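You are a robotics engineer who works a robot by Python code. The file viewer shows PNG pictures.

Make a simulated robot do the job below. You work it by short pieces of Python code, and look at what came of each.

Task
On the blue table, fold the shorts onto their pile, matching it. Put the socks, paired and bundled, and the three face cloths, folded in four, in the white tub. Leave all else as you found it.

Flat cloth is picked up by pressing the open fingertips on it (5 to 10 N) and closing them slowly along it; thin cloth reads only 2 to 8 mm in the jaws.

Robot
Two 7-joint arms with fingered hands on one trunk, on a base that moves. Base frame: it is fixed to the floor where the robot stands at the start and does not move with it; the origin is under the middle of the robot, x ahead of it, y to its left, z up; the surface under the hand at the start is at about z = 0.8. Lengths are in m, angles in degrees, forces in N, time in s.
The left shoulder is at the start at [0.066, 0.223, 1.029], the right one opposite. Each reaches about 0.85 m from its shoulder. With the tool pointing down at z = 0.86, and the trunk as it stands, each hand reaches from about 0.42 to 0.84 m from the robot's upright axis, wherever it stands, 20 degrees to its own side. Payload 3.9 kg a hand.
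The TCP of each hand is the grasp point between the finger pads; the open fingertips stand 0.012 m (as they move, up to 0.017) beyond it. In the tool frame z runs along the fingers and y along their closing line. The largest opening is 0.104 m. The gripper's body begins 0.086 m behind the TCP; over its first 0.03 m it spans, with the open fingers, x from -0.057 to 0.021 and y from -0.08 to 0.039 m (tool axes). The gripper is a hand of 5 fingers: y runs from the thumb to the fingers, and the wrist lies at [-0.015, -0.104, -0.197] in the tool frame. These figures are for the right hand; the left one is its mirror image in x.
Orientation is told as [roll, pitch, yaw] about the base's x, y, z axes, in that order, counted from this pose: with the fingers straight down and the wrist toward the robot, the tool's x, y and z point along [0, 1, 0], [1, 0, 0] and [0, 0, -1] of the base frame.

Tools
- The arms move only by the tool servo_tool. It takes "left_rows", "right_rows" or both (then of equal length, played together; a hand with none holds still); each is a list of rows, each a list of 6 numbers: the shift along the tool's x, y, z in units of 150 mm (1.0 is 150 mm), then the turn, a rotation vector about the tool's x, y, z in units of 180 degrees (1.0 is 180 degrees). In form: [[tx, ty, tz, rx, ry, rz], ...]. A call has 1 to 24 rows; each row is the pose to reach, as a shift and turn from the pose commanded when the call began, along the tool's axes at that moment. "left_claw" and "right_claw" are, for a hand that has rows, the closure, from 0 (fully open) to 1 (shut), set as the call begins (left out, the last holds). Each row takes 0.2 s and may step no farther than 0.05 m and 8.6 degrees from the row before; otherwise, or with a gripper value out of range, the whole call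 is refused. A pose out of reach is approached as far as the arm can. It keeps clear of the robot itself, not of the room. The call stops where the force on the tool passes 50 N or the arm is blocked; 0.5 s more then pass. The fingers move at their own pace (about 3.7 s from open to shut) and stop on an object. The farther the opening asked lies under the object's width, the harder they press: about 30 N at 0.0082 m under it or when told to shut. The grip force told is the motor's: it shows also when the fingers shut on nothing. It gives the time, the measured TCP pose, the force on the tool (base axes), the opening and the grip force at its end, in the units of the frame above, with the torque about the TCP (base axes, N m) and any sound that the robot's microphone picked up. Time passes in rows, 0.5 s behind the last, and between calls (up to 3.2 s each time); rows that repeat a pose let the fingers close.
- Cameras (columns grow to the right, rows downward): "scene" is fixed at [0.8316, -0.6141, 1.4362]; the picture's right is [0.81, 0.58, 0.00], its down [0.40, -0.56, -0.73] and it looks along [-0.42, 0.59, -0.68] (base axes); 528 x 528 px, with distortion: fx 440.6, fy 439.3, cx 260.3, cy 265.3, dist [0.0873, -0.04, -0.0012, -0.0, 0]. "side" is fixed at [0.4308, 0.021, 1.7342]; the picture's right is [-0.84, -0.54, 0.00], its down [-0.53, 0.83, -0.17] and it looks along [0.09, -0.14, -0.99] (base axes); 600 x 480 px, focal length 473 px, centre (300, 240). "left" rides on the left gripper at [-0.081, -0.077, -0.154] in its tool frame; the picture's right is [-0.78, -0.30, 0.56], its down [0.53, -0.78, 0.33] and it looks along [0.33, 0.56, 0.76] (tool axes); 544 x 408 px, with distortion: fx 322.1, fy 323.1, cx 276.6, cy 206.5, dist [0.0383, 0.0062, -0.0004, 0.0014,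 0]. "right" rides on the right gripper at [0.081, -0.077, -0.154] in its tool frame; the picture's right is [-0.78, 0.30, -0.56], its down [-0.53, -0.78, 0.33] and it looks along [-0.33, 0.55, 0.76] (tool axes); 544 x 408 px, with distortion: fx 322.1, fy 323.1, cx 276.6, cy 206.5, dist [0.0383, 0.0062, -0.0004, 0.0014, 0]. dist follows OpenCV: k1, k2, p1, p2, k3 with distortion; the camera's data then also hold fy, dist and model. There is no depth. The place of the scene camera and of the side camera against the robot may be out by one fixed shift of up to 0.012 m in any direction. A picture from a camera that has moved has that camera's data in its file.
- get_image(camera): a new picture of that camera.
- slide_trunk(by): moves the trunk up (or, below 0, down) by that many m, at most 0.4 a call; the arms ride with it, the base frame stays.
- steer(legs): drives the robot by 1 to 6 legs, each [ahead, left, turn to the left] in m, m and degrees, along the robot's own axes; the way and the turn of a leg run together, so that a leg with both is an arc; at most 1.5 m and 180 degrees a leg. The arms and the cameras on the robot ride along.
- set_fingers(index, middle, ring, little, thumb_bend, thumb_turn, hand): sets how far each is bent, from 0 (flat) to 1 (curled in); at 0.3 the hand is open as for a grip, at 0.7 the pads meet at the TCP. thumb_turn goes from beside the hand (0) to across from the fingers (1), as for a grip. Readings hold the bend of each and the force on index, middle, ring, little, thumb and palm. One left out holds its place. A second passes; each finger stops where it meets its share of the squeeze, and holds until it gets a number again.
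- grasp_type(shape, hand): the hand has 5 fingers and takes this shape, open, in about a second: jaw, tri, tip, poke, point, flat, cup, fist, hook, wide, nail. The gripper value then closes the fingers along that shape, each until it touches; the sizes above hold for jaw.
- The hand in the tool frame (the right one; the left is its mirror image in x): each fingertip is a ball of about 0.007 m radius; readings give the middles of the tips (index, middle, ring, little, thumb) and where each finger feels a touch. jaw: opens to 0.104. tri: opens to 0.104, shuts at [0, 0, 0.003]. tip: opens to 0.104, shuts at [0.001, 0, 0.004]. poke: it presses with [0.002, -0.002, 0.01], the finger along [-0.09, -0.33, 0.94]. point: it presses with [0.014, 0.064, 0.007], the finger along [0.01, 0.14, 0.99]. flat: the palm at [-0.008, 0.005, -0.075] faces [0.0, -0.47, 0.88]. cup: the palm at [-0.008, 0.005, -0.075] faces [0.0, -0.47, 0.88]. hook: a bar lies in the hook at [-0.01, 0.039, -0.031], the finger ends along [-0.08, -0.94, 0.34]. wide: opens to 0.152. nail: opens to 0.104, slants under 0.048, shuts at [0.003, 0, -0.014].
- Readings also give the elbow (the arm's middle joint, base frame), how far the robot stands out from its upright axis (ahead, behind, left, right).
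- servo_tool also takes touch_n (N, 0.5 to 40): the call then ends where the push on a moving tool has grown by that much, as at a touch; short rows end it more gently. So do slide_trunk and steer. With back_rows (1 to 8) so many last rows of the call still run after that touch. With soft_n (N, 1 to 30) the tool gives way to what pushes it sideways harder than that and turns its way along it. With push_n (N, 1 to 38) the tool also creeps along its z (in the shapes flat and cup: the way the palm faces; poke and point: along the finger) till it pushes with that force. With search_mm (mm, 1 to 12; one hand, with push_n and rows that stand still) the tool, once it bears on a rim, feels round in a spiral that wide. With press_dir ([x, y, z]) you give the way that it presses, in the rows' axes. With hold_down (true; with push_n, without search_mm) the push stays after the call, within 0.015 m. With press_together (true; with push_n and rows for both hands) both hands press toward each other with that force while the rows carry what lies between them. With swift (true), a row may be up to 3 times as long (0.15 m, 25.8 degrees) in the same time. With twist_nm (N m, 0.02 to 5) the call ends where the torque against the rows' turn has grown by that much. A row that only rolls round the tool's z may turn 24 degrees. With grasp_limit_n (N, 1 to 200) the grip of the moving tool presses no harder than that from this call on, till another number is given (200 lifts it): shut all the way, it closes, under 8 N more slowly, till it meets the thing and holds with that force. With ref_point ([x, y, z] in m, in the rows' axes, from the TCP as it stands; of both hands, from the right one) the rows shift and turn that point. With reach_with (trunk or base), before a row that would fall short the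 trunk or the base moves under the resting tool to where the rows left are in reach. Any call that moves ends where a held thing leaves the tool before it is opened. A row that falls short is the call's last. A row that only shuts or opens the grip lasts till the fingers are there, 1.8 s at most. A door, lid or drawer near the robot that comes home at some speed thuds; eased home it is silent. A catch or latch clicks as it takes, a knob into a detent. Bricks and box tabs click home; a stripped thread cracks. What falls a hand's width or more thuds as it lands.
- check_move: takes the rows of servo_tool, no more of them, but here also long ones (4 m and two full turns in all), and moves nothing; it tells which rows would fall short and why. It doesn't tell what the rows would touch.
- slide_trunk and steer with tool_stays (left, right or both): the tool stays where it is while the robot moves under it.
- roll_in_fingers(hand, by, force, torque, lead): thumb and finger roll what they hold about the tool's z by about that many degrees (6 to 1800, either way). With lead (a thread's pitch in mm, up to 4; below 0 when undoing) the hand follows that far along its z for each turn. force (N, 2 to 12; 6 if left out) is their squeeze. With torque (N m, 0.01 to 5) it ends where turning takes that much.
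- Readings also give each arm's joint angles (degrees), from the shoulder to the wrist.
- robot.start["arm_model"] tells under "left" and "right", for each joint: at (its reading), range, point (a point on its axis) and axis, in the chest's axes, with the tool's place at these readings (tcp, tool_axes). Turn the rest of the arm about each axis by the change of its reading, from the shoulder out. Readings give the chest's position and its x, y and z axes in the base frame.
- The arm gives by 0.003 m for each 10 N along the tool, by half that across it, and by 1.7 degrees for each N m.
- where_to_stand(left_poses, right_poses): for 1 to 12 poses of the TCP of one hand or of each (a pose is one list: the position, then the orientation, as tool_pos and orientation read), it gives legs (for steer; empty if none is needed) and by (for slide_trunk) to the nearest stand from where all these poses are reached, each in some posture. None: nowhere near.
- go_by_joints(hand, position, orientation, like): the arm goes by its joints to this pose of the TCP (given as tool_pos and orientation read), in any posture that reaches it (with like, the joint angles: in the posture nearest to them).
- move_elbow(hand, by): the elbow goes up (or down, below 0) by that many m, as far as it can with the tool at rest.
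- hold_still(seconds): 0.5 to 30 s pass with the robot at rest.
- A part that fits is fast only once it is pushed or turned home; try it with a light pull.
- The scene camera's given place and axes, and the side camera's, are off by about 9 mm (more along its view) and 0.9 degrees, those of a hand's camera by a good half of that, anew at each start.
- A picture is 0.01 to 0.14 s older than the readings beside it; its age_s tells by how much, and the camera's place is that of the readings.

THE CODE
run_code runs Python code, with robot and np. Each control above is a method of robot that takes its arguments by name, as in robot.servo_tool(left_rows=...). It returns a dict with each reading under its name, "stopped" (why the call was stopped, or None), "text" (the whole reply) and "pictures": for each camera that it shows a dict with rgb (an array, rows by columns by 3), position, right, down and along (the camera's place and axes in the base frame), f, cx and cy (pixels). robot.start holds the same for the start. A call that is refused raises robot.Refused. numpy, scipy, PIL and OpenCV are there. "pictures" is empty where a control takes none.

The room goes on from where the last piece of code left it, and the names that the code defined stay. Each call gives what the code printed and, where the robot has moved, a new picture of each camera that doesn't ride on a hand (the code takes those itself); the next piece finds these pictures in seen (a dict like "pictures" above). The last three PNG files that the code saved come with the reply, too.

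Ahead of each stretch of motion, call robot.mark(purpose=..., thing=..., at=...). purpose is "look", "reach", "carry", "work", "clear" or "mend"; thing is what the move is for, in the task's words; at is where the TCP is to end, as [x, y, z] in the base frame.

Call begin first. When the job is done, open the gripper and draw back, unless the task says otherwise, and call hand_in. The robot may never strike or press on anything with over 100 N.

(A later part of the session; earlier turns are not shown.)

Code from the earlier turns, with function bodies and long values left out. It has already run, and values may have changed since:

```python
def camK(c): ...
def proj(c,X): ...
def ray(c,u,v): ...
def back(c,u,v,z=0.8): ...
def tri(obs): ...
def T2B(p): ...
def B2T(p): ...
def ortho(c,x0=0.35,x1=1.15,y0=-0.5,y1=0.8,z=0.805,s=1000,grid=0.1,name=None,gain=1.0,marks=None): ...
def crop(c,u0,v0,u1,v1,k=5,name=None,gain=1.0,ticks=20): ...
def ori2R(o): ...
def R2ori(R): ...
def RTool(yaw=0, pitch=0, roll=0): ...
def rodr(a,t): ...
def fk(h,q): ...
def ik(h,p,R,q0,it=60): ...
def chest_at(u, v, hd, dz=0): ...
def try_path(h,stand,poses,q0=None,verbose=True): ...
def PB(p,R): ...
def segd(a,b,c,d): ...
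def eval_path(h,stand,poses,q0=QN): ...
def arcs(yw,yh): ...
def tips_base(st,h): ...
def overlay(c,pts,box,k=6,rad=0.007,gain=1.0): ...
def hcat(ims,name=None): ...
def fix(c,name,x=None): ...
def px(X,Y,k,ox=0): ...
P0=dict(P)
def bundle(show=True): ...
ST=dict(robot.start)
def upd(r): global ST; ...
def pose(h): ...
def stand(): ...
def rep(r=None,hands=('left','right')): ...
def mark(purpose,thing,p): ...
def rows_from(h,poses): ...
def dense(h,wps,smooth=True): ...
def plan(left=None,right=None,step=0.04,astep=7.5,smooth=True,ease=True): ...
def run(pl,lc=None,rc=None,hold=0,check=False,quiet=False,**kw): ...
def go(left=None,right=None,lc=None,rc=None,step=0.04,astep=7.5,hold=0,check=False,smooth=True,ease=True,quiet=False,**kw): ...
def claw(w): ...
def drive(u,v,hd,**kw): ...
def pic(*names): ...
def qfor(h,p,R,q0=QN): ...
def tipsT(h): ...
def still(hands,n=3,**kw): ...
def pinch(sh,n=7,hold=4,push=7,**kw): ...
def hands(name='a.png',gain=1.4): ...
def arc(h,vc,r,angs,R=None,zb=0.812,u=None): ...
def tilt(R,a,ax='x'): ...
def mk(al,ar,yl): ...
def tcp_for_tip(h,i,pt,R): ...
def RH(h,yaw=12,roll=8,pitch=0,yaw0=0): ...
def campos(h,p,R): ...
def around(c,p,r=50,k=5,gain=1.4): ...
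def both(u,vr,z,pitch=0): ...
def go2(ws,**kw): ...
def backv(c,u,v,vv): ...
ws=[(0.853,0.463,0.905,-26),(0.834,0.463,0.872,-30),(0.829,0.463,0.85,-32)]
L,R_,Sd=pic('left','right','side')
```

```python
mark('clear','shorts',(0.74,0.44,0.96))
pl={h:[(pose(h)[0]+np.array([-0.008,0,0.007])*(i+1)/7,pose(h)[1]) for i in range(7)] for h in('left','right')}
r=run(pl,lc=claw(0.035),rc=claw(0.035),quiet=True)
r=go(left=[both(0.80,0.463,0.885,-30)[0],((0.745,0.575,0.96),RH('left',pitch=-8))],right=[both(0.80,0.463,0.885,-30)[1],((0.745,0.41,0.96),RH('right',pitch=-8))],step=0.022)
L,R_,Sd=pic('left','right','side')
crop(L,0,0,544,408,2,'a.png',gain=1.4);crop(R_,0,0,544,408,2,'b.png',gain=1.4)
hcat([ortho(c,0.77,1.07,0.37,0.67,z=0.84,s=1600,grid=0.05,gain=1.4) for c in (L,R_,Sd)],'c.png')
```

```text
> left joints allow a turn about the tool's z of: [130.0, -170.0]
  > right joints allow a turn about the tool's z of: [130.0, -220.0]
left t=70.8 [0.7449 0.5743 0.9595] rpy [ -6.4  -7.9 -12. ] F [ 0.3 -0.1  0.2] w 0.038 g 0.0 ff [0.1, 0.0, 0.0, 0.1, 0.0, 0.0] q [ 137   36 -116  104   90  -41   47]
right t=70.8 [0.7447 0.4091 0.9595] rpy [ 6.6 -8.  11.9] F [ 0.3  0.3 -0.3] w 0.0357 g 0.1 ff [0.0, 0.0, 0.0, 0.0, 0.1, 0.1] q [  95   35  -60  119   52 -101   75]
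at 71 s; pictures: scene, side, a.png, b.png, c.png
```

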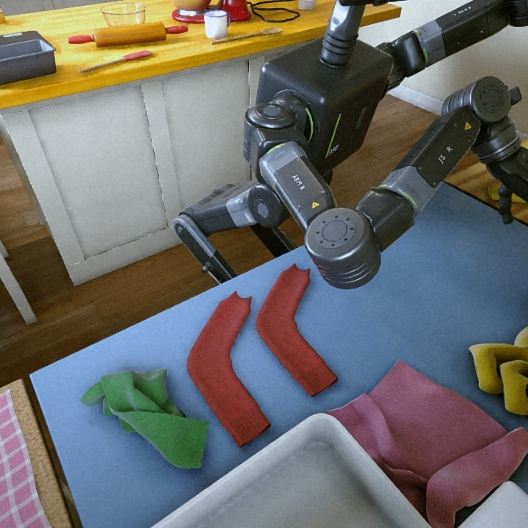

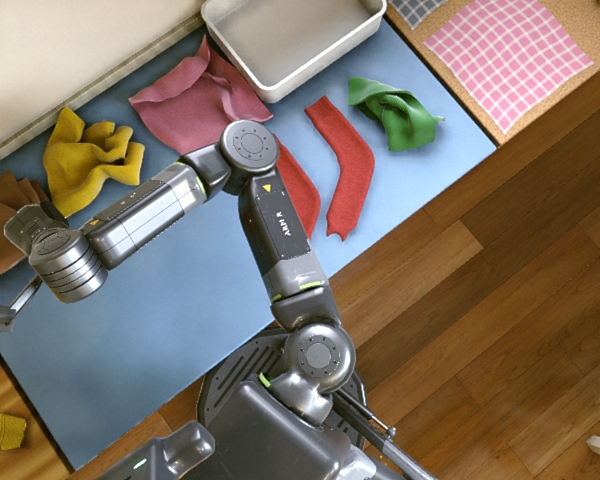

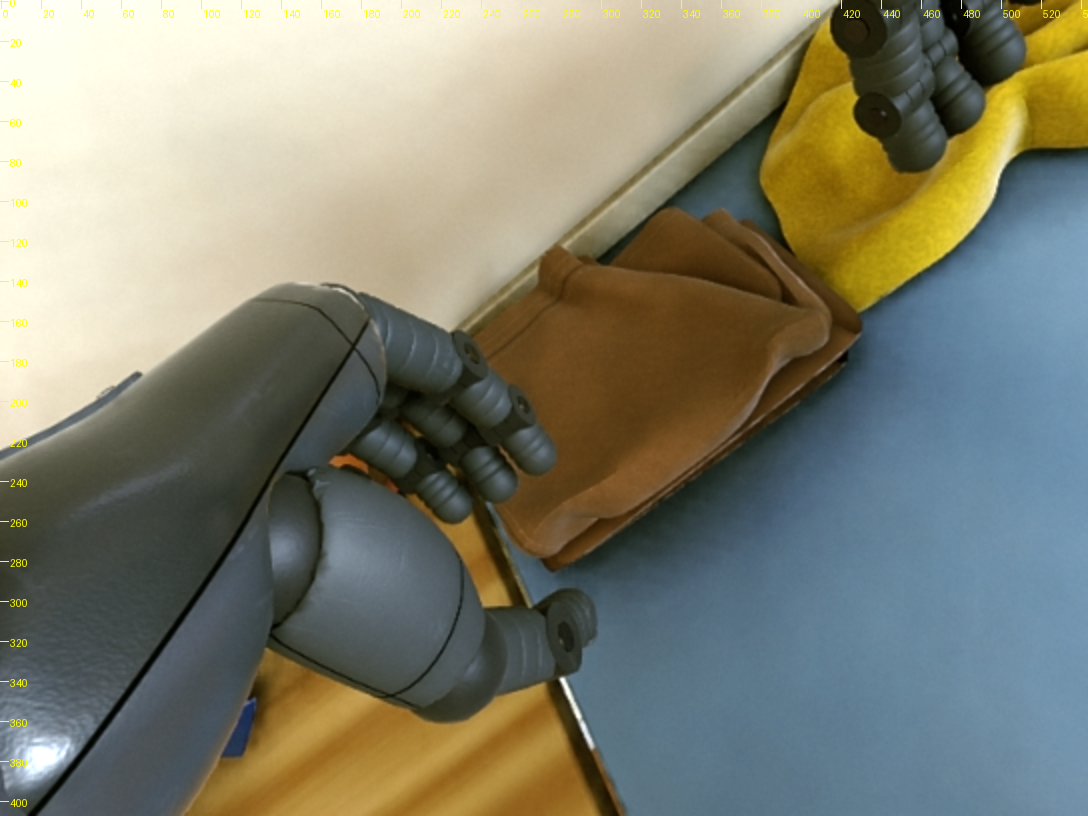

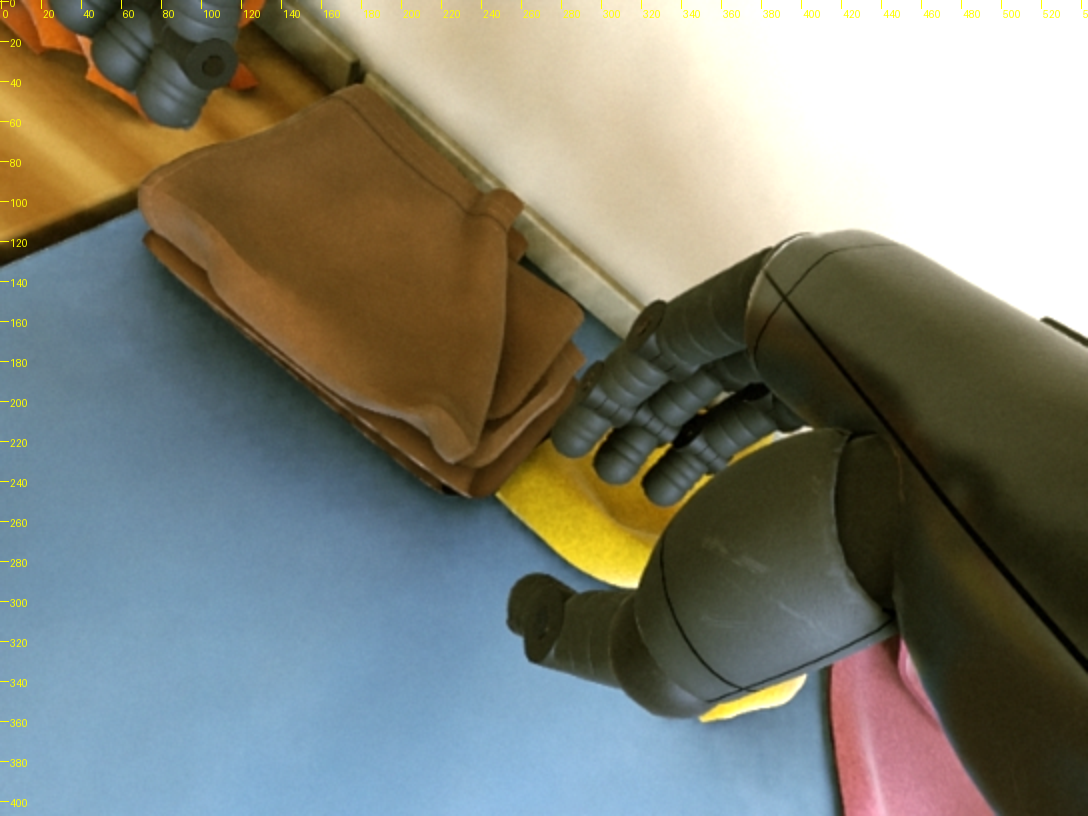

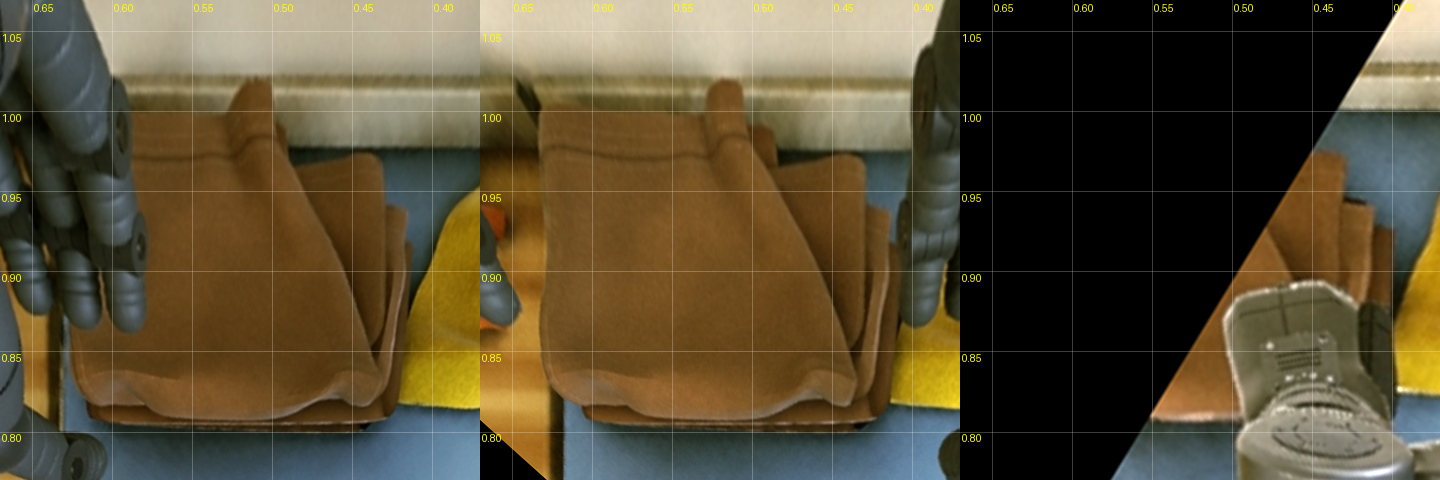

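```python
S0=fix(P0['side'],'side');Sc0=fix(P0['scene'],'scene')
hcat([ortho(S0,0.42,0.78,-0.2,0.2,z=0.804,s=2000,grid=0.05,gain=1.2)],'a.png')
hcat([ortho(c,0.72,1.08,-0.42,0.0,z=0.89,s=1600,grid=0.05,gain=1.0) for c in (S0,Sc0)],'b.png')
res=[]
for u in (0.08,0.12,0.16,0.2):
  for v in (-0.2,-0.1,0,0.1):
    for hd in (-20,-10,0,10):
      for dz in (0,0.08):
        st=(u,v,hd,dz)
        a=eval_path('left',st,[((0.5,-0.03,0.815),RTool(-58)),((0.5,0.115,0.815),RTool(-58)),((0.575,0,0.815),RTool(-29)),((0.575,0,1.0),RTool(-29))])[0]
        b=eval_path('right',st,[((0.7,-0.14,0.815),RTool(5)),((0.7,0,0.815),RTool(5)),((0.9,-0.28,1.02),RTool(0,-10)),((0.9,-0.28,0.83),RTool(0))])[0]
        res.append((round(min(a,b)),st,round(a),round(b)))
res.sort(key=lambda x:-x[0])
for x in res[:12]:print(x)
```

```text
(20, (0.12, -0.1, 10, 0.08), 20, 32)
(20, (0.12, 0.1, 10, 0), 20, 23)
(20, (0.12, 0.1, 10, 0.08), 20, 20)
(19, (0.12, -0.2, 10, 0.08), 19, 21)
(19, (0.12, 0, 10, 0.08), 19, 32)
(17, (0.12, -0.1, 10, 0), 17, 29)
(16, (0.08, -0.1, 10, 0), 25, 16)
(16, (0.12, -0.2, 10, 0), 16, 21)
(16, (0.12, 0, 10, 0), 16, 30)
(16, (0.16, 0.1, 10, 0.08), 16, 24)
(13, (0.16, 0.1, 10, 0), 13, 21)
(12, (0.08, -0.1, 10, 0.08), 28, 12)
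at 71 s; pictures: a.png, b.png
```

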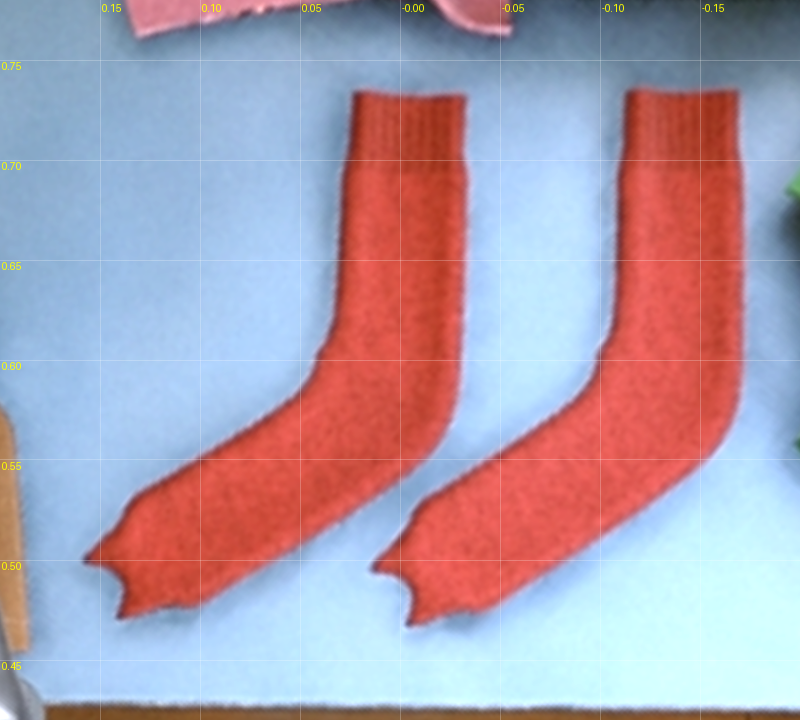

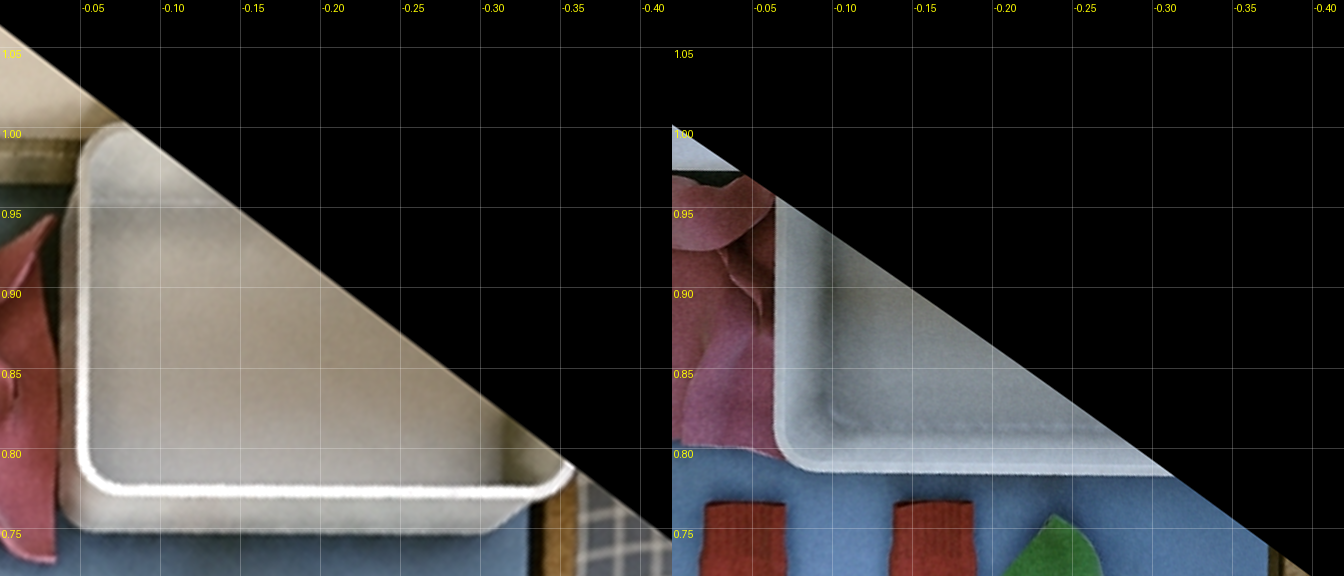

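```python
mark('reach','socks',(0.70,-0.133,0.85))
r=drive(0.12,0.0,10)
wl=[((0.58,0.06,0.93),RTool(-35)),((0.502,-0.039,0.845),RTool(-58))]
wr=[((0.68,-0.12,0.93),RTool(10)),((0.70,-0.133,0.845),RTool(5))]
go(left=wl,right=wr,check=True)
```

```text
left t=73.6 [0.6697 0.1587 0.9602] rpy [ -6.2  -7.8 -17.2] F [ 0.2 -0.   0.5] w 0.038 g 0.0 ff [0.0, 0.1, 0.1, 0.0, 0.0, 0.1] q [ 137   36 -116  104   90  -41   47]
right t=73.6 [ 0.6552 -0.0052  0.9606] rpy [ 6.7 -8.1  6.7] F [ 0.1  0.3 -0.1] w 0.0357 g 0.1 ff [0.1, 0.0, 0.0, 0.1, 0.0, 0.0] q [  95   35  -60  119   52 -101   75]
stand [ 1.24e-01 -2.00e-03  1.04e+01]
every row is in reach
left fingertips at the last pose, as now bent (base frame): [[0.46, -0.231, 0.841], [0.476, -0.228, 0.841], [0.492, -0.224, 0.845], [0.508, -0.223, 0.857], [0.455, -0.18, 0.841]]
right fingertips at the last pose, as now bent (base frame): [[0.64, -0.362, 0.841], [0.636, -0.378, 0.841], [0.632, -0.394, 0.845], [0.63, -0.409, 0.857], [0.589, -0.354, 0.842]]
at 74 s; pictures: scene, side
```

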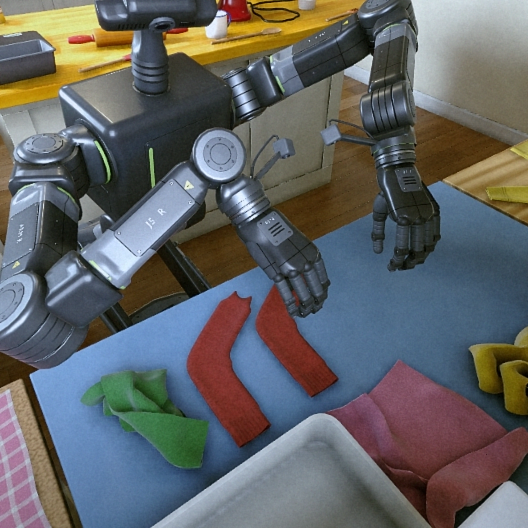

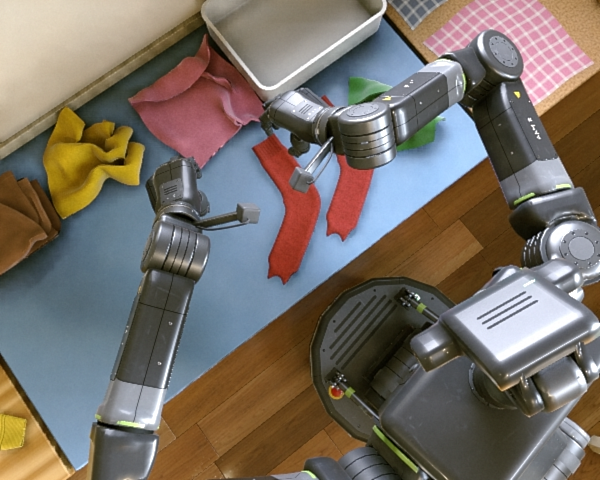

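```python
La,Ra=pic('left','right')
r=go(left=wl,right=wr,lc=claw(0.03),rc=claw(0.03))
L,R_=pic('left','right')
hcat([crop(La,0,0,544,408,1,gain=1.2),crop(Ra,0,0,544,408,1,gain=1.2)],'b.png')
hcat([ortho(L,0.42,0.62,-0.15,0.05,z=0.804,s=3000,grid=0.05,gain=1.3,marks=list(tipsT('left'))),ortho(R_,0.6,0.8,-0.24,-0.04,z=0.806,s=3000,grid=0.05,gain=1.3,marks=list(tipsT('right')))],'c.png')
```

```text
> left joints allow a turn about the tool's z of: [10.0, -110.0]
  > right joints allow a turn about the tool's z of: [140.0, -210.0]
left t=76.0 [ 0.5018 -0.0392  0.8446] rpy [  0.   -0.1 -58. ] F [0.2 0.3 0.1] w 0.0308 g 0.1 ff [0.0, 0.1, 0.0, 0.0, 0.0, 0.0] q [ 129   12 -113  119   76  -34   51]
right t=76.0 [ 0.7002 -0.1332  0.8448] rpy [-0.2  0.2  5. ] F [0.1 0.7 0.1] w 0.0312 g 0.0 ff [0.0, 0.0, 0.0, 0.0, 0.1, 0.1] q [ 80  52 -61 115  51 -88  59]
at 76 s; pictures: scene, side, b.png, c.png
```

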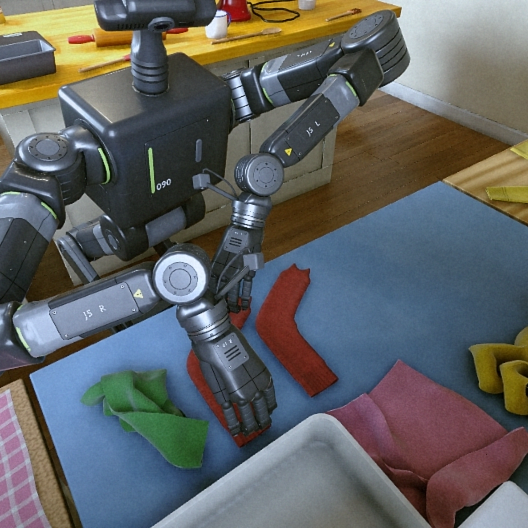

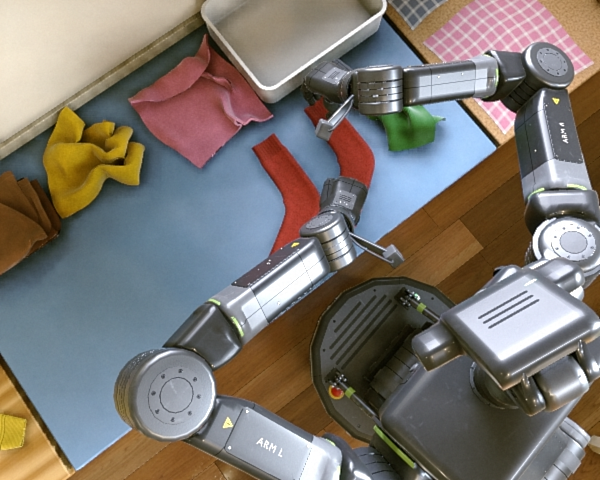

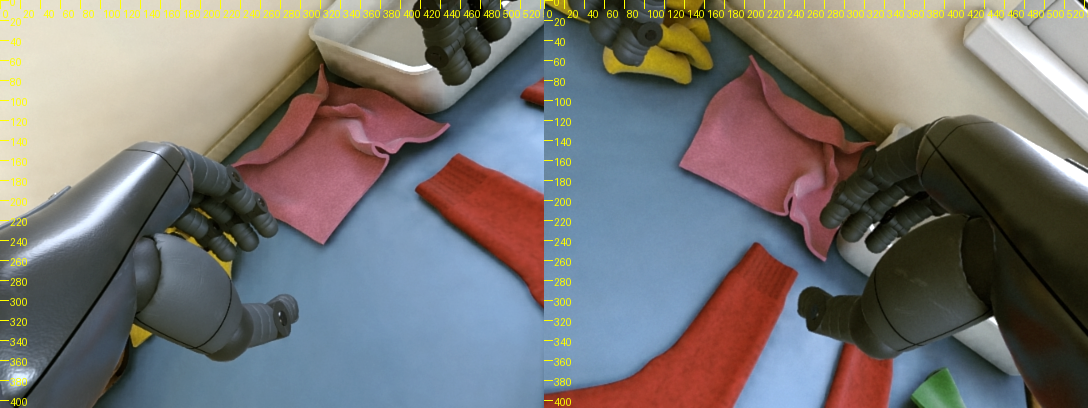

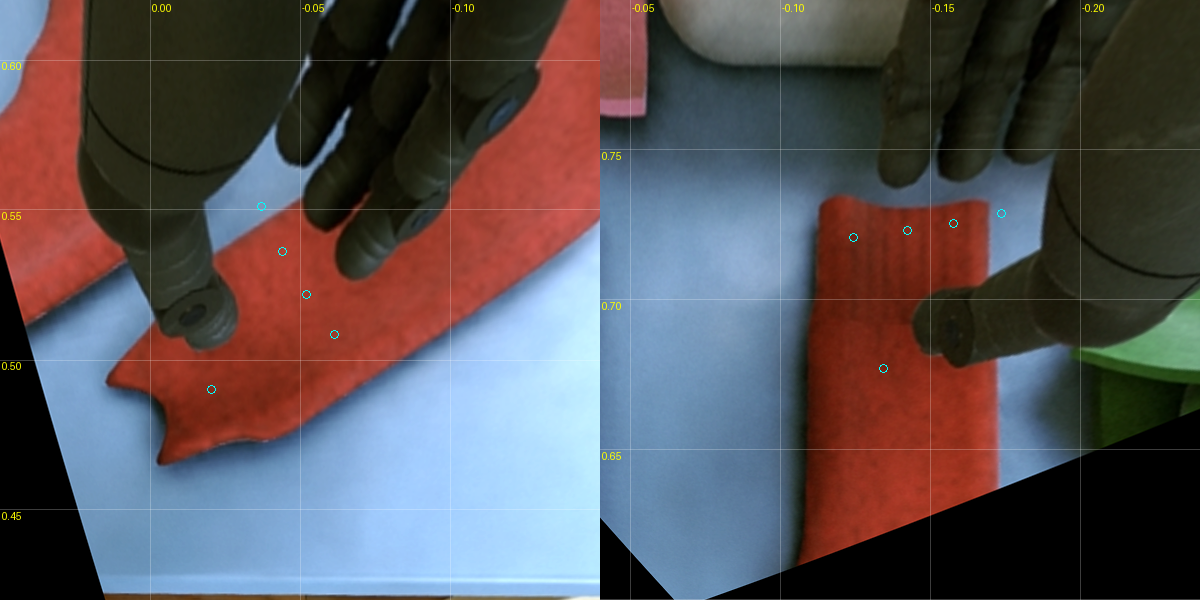

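```python
def press(hands,n=6,push=7):
    a={h+'_rows':[[0.]*6]*n for h in hands}
    r=upd(robot.servo_tool(**a,push_n=push));rep(r,hands);return r
def rep(r=None,hands=('left','right')):
    if r is not None and r.get('stopped'):print('STOPPED:',r['stopped'])
    if r is not None:
        for l in r['text'].split('\n'):
            if not (l.startswith(('left_','right_','time','trunk travel','robot x','stands out','chest','left joints allow','right joints allow'))):print('  >',l)
    for h in hands:
        p,R=pose(h);print(h,'t=%.1f'%ST['time'],np.round(p,4),'rpy',np.round(R2ori(R),1),'F',np.round(B2T(ST[h+'_contact_force']),1),'w',ST[h+'_gripper_width'],'g',ST[h+'_finger_force'],'q',np.round(ST[h+'_joint angles']).astype(int),'elb',np.round(B2T(ST[h+'_elbow']),2))
mark('reach','socks',(0.688,-0.134,0.813))
r=go(left=[((0.507,-0.048,0.818),RTool(-58))],right=[((0.69,-0.134,0.818),RTool(5))],step=0.012)
r=press(('left','right'),5,6)
r=pinch({'left':0.012*np.array([0.53,-0.85,0]),'right':(-0.012,0,0)},n=5,hold=3,push=6)
L,R_=hands()
ortho(pic('side'),0.42,0.78,-0.2,0.2,z=0.804,s=2000,grid=0.05,gain=1.2,name='c.png')
```

```text
left t=78.0 [ 0.5078 -0.0468  0.8181] rpy [ -0.1  -0.2 -58. ] F [ 0.6 -0.1  0.7] w 0.0308 g 0.1 q [ 124   10 -114  117   70  -34   54] elb [0.44 0.32 1.15]
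right t=78.0 [ 0.6901 -0.1337  0.8179] rpy [ 0.3 -0.1  4.9] F [0.1 0.6 0. ] w 0.0312 g 0.0 q [ 76  54 -62 117  47 -85  62] elb [ 0.46 -0.43  0.95]
left t=79.6 [ 0.5081 -0.0475  0.8135] rpy [  0.   -0.3 -58. ] F [0.9 0.7 7.8] w 0.0281 g 0.1 q [ 124   10 -114  117   68  -34   54] elb [0.44 0.32 1.15]
right t=79.6 [ 0.6908 -0.134   0.8131] rpy [ 0.4 -0.4  4.9] F [-0.7  0.5  7.3] w 0.0293 g 0.0 q [ 76  54 -62 117  47 -84  62] elb [ 0.46 -0.43  0.95]
left t=81.6 [ 0.5137 -0.0577  0.8138] rpy [ -0.   -0.2 -58. ] F [-0.1  1.5  4.1] w 0.0 g 30.3 q [ 123    8 -114  115   70  -34   53] elb [0.44 0.31 1.14]
right t=81.6 [ 0.6784 -0.134   0.8135] rpy [ 0.4 -0.3  5. ] F [-0.2 -0.2  5.3] w 0.0 g 30.1 q [ 75  55 -62 120  47 -86  63] elb [ 0.46 -0.43  0.95]
at 83 s; pictures: scene, side, a.png, c.png
```

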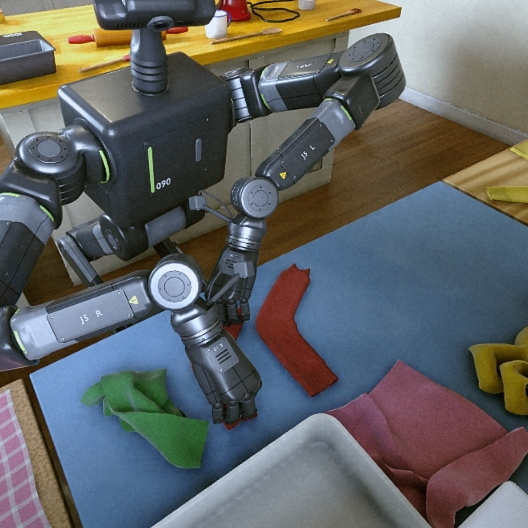

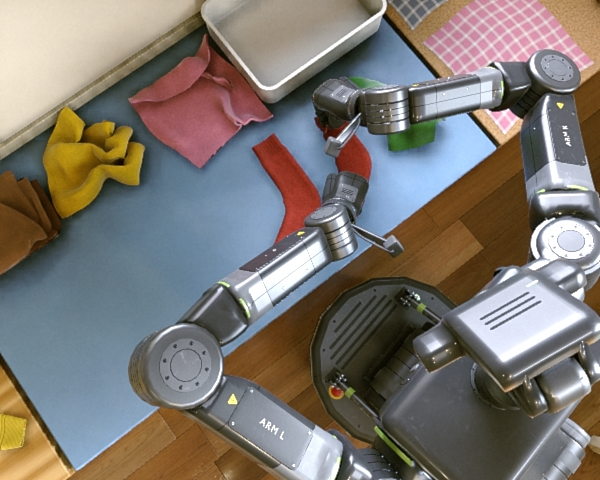

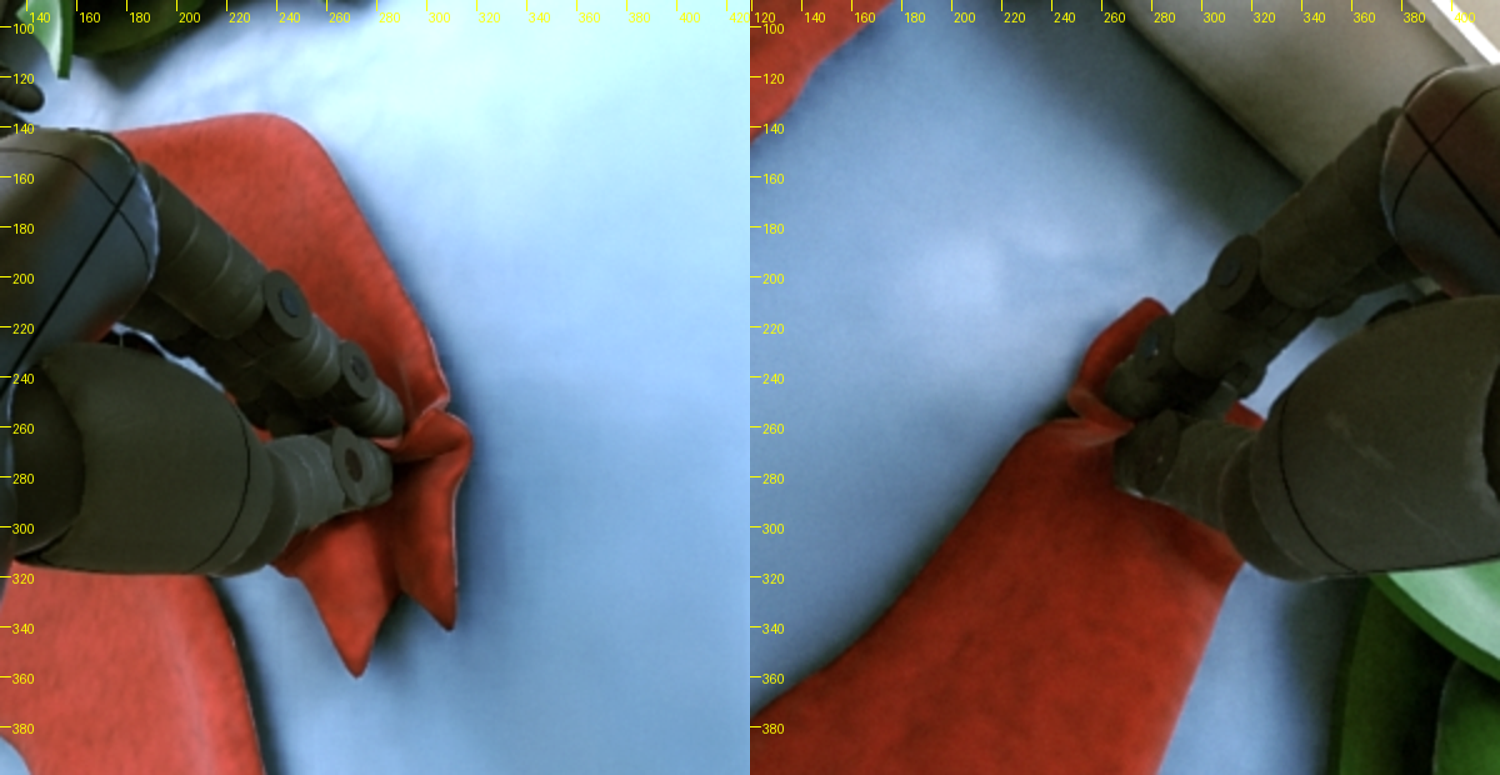

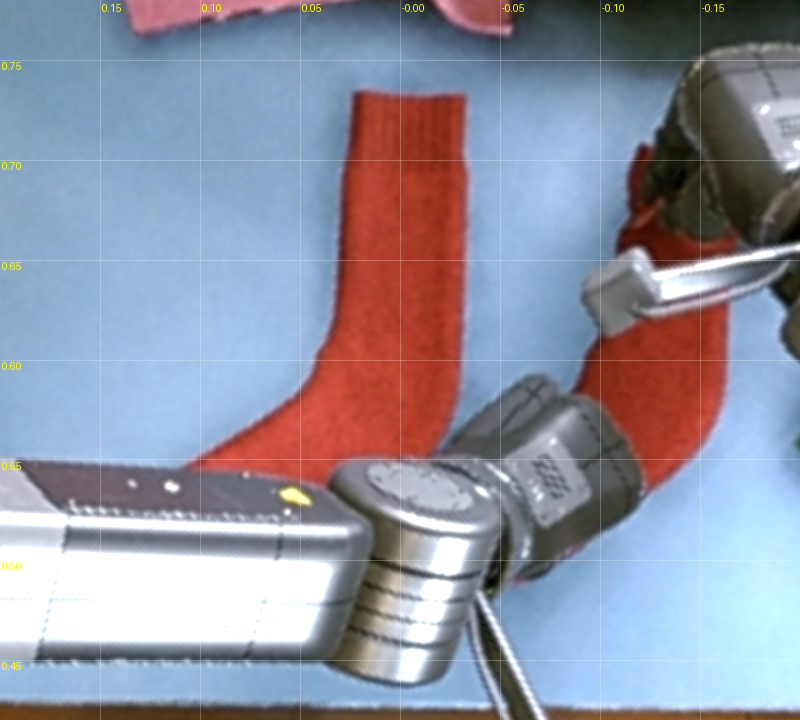

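```python
pl_,Rl=pose('left');pr_,Rr=pose('right')
dl=np.array([0.005,0.143,0]);dr=np.array([-0.001,0.137,0]);up=np.array([0,0,1.])
mark('carry','socks',pr_+dr+0.007*up)
r=go(left=[(pl_+0.1*dl+0.045*up,Rl),(pl_+0.55*dl+0.06*up,Rl),(pl_+0.85*dl+0.04*up,Rl)],right=[(pr_+0.1*dr+0.045*up,Rr),(pr_+0.55*dr+0.06*up,Rr),(pr_+0.85*dr+0.04*up,Rr)],step=0.02)
L,R_,Sc,Sd=pic('left','right','scene','side')
hcat([around(Sc,[0.6,0.02,0.83],100,4),around(Sd,[0.6,0.02,0.83],100,4)],'a.png')
hcat([crop(L,0,0,544,408,1,gain=1.3),crop(R_,0,0,544,408,1,gain=1.3)],'b.png')
```

```text
left t=85.7 [0.519  0.0642 0.8524] rpy [ -0.2   0.3 -58. ] F [0.3 0.  0.5] w 0.0 g 29.9 q [ 128   31 -116  123   88  -34   26] elb [0.38 0.43 1.15]
right t=85.7 [ 0.6773 -0.0168  0.85  ] rpy [ 0.3 -0.2  4.9] F [-0.   0.7 -0.2] w 0.0 g 29.4 q [ 84  34 -65 112  45 -98  70] elb [ 0.52 -0.33  0.95]
at 86 s; pictures: scene, side, a.png, b.png
```

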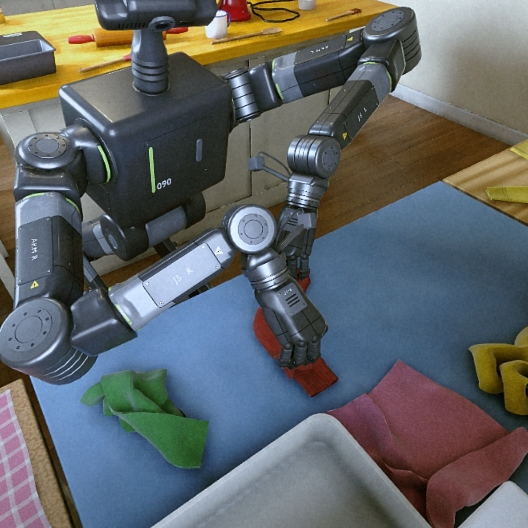

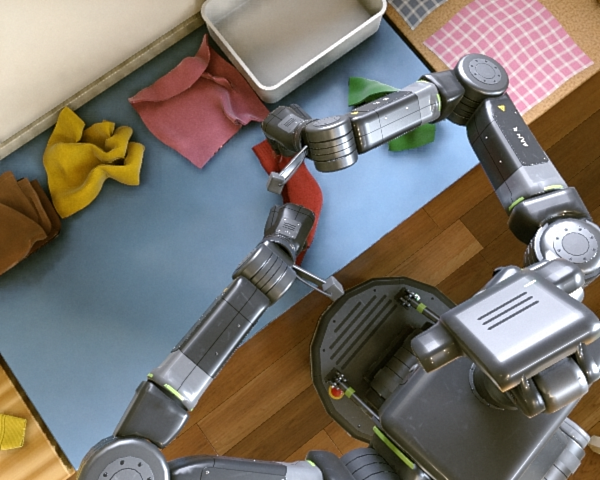

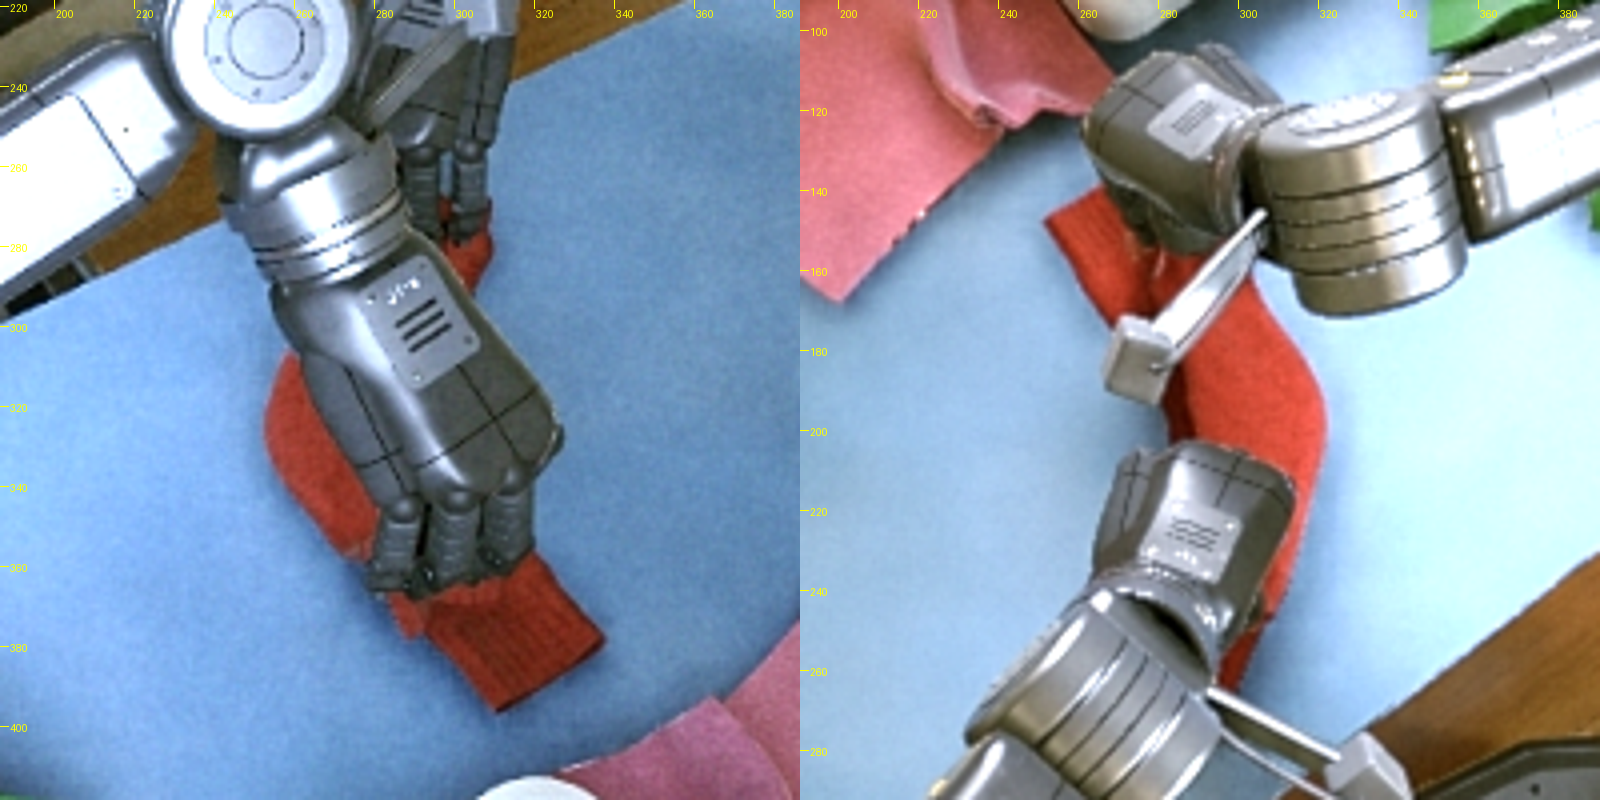

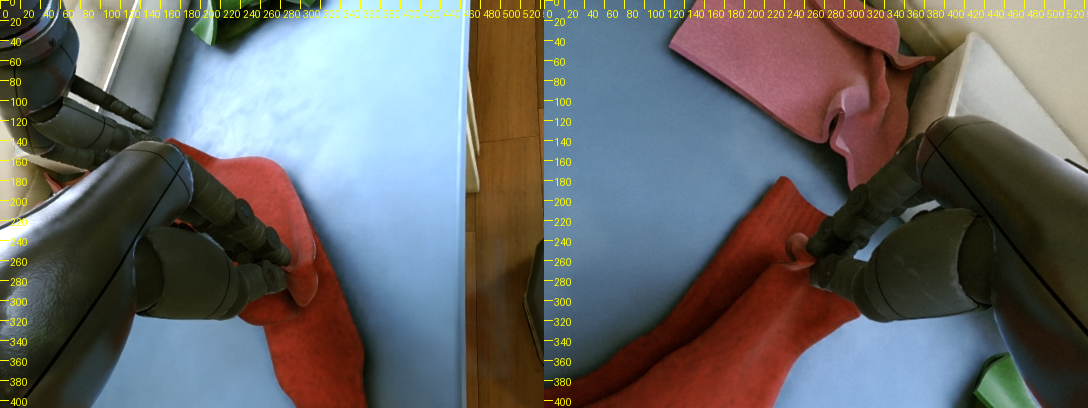

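```python
fl=pl_+dl+0.006*up;fr=pr_+dr+0.006*up
r=go(left=[(fl+[0.002,0.002,0.012],Rl),(fl,Rl)],right=[(fr+[0,0.002,0.012],Rr),(fr,Rr)],step=0.012)
mark('clear','socks',fr+[0.018,0,0])
ol=-0.017*np.array([0.53,-0.85,0]);orr=np.array([0.017,0,0])
pl={'left':[(fl+ol*(i+1)/7,Rl) for i in range(7)],'right':[(fr+orr*(i+1)/7,Rr) for i in range(7)]}
r=run(pl,lc=claw(0.036),rc=claw(0.036))
L,R_=hands()
```

```text
left t=87.3 [0.5184 0.0857 0.8197] rpy [  0.1  -0.6 -58. ] F [0.2 0.9 2.8] w 0.0 g 30.1 q [ 126   34 -120  125   81  -31   27] elb [0.37 0.44 1.14]
right t=87.3 [0.6771 0.0033 0.8194] rpy [ 0.2 -0.2  5. ] F [0.2 0.9 0.9] w 0.0 g 29.8 q [ 81  31 -68 110  41 -96  72] elb [ 0.52 -0.31  0.94]
left t=89.4 [0.5099 0.0995 0.82  ] rpy [  0.3   0.1 -58. ] F [-0.1  0.2  0.6] w 0.0372 g 0.2 q [ 127   37 -121  127   81  -32   26] elb [0.36 0.45 1.14]
right t=89.4 [0.6948 0.0026 0.8191] rpy [ 0.2 -0.1  5. ] F [-0.   0.3  0. ] w 0.0372 g 0.1 q [ 82  30 -68 106  41 -94  70] elb [ 0.53 -0.31  0.94]
at 89 s; pictures: scene, side, a.png
```

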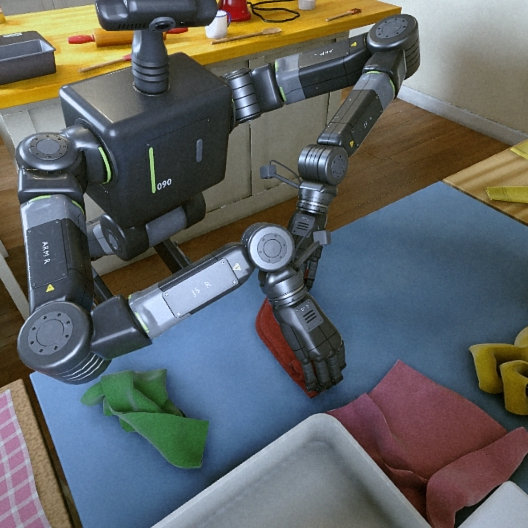

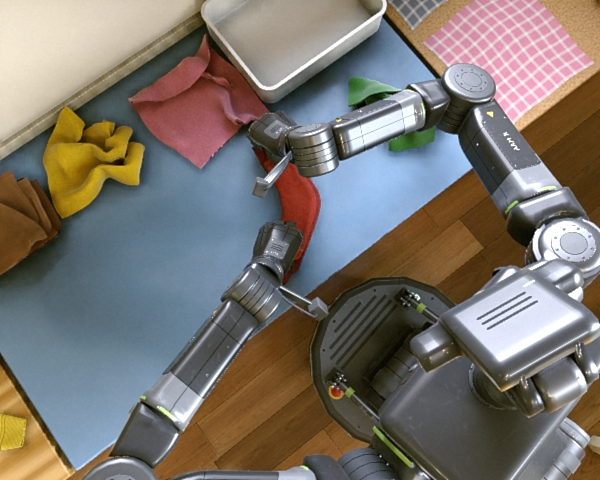

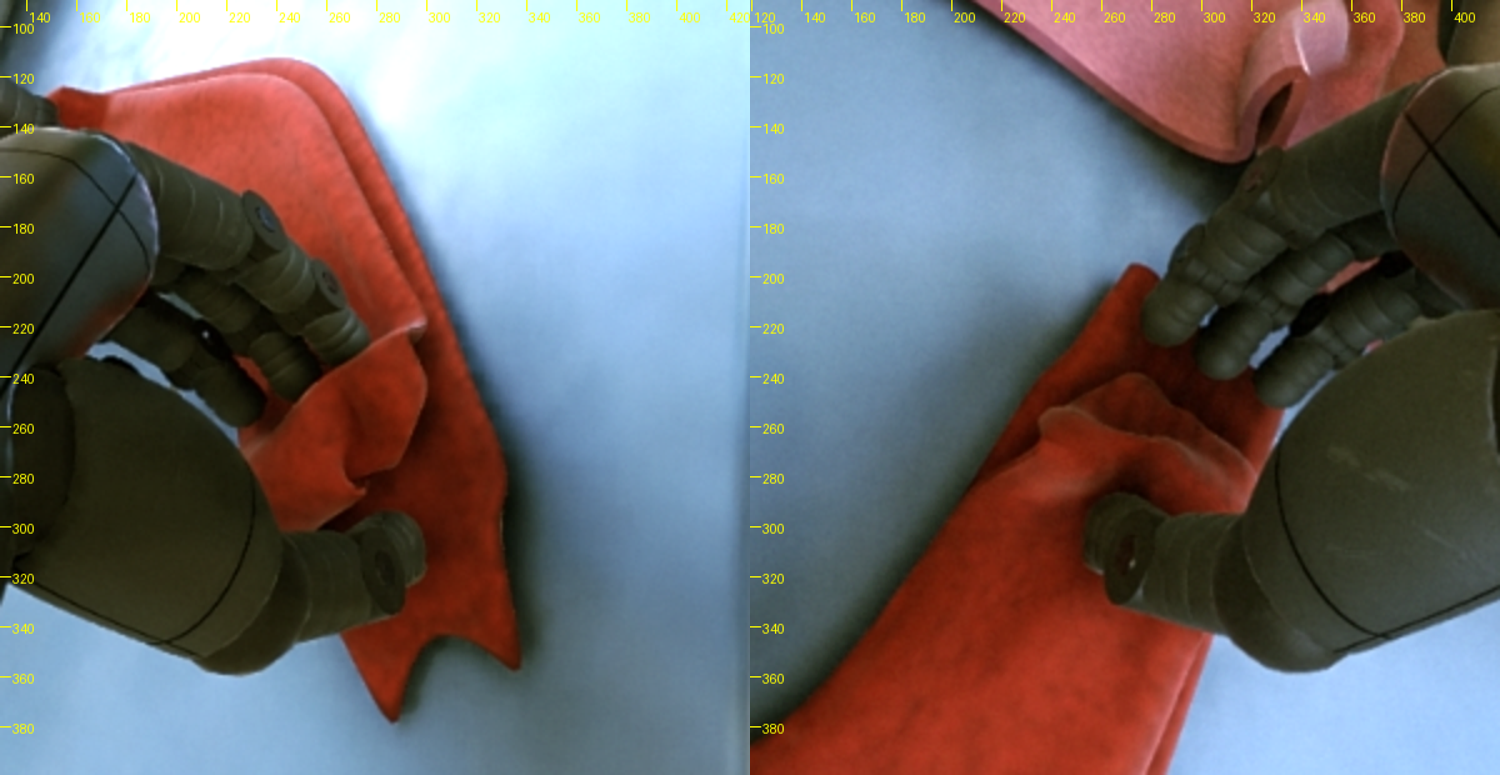

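```python
print(eval_path('right',(*stand(),0),[((0.575,0.0,0.82),RTool(-29)),((0.575,0.0,1.0),RTool(-29))],ST['right_joint angles'])[::2])
wl=[((0.51,0.11,0.87),RTool(-56)),((0.56,0.33,0.93),RTool(-30))]
wr=[((0.69,0.0,0.87),RTool(3)),((0.585,0.0,0.87),RTool(-27))]
go(left=wl,right=wr,check=True)
hcat([crop(Ra,380,0,544,140,5,gain=0.9),crop(Sc0,440,440,528,528,7)],'a.png')
```

```text
(np.float64(9.731412251586107), [array([ 112.48877603,   20.56942837, -103.34265059,  120.32234948,
         69.60965014, -104.34111633,  137.16448299]), array([ 138.86744067,   21.61878104,  -97.77161377,  111.73692369,
         94.25980316, -105.26858775,  122.61373269])])
every row is in reach
left fingertips at the last pose, as now bent (base frame): [[0.65, 0.099, 0.925], [0.663, 0.11, 0.925], [0.675, 0.12, 0.929], [0.688, 0.129, 0.941], [0.622, 0.142, 0.926]]
right fingertips at the last pose, as now bent (base frame): [[0.572, -0.211, 0.866], [0.56, -0.223, 0.866], [0.547, -0.235, 0.869], [0.538, -0.247, 0.882], [0.532, -0.178, 0.867]]
at 89 s; pictures: scene, side, a.png
```

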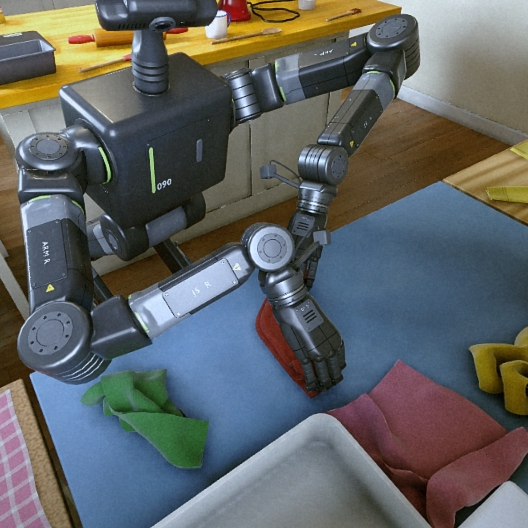

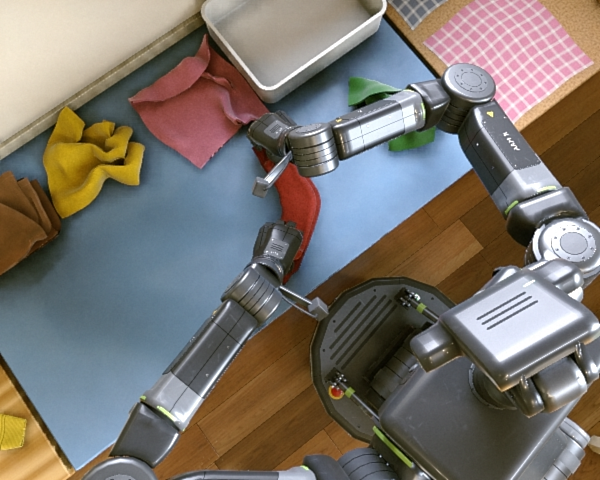

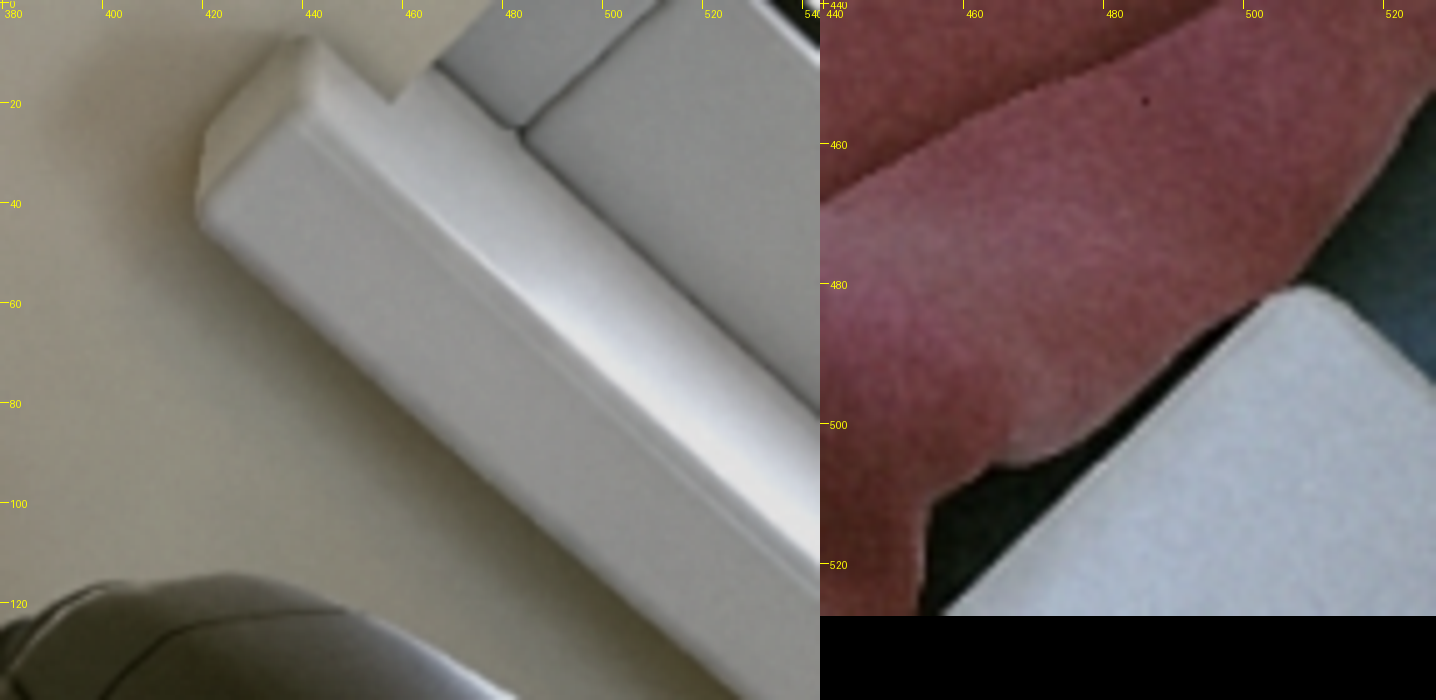

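```python
Xs,e=tri([(Ra,440,21),(Sc0,509,481)]);print('sill corner',np.round(B2T(Xs),3),e)
mark('reach','socks',wr[-1][0])
r=go(left=wl,right=wr,rc=claw(0.04))
L,R_,Sc,Sd=pic('left','right','scene','side')
hcat([ortho(c,0.43,0.78,-0.08,0.2,z=0.81,s=1800,grid=0.05,gain=1.3,marks=list(tipsT('right'))) for c in (R_,Sd,L)],'c.png')
hcat([crop(L,0,0,544,408,1,gain=1.3),crop(R_,0,0,544,408,1,gain=1.3)],'b.png')
```

```text
sill corner [ 0.98  -0.042  1.027] [array([0. , 0.1]), array([ 0.1, -0.1])]
left t=92.3 [0.5602 0.3298 0.929 ] rpy [ -0.2   0.1 -30.3] F [-0.1 -0.   0.6] w 0.0372 g 0.1 q [ 143   66 -122  113  106  -54    2] elb [0.21 0.54 1.12]
right t=92.3 [ 5.853e-01 -3.000e-04  8.696e-01] rpy [  0.1  -0.2 -26.9] F [0.4 0.1 0.1] w 0.0403 g 0.0 q [ 107   23  -88  119   67 -115  126] elb [ 0.55 -0.26  1.06]
at 92 s; pictures: scene, side, c.png, b.png
```

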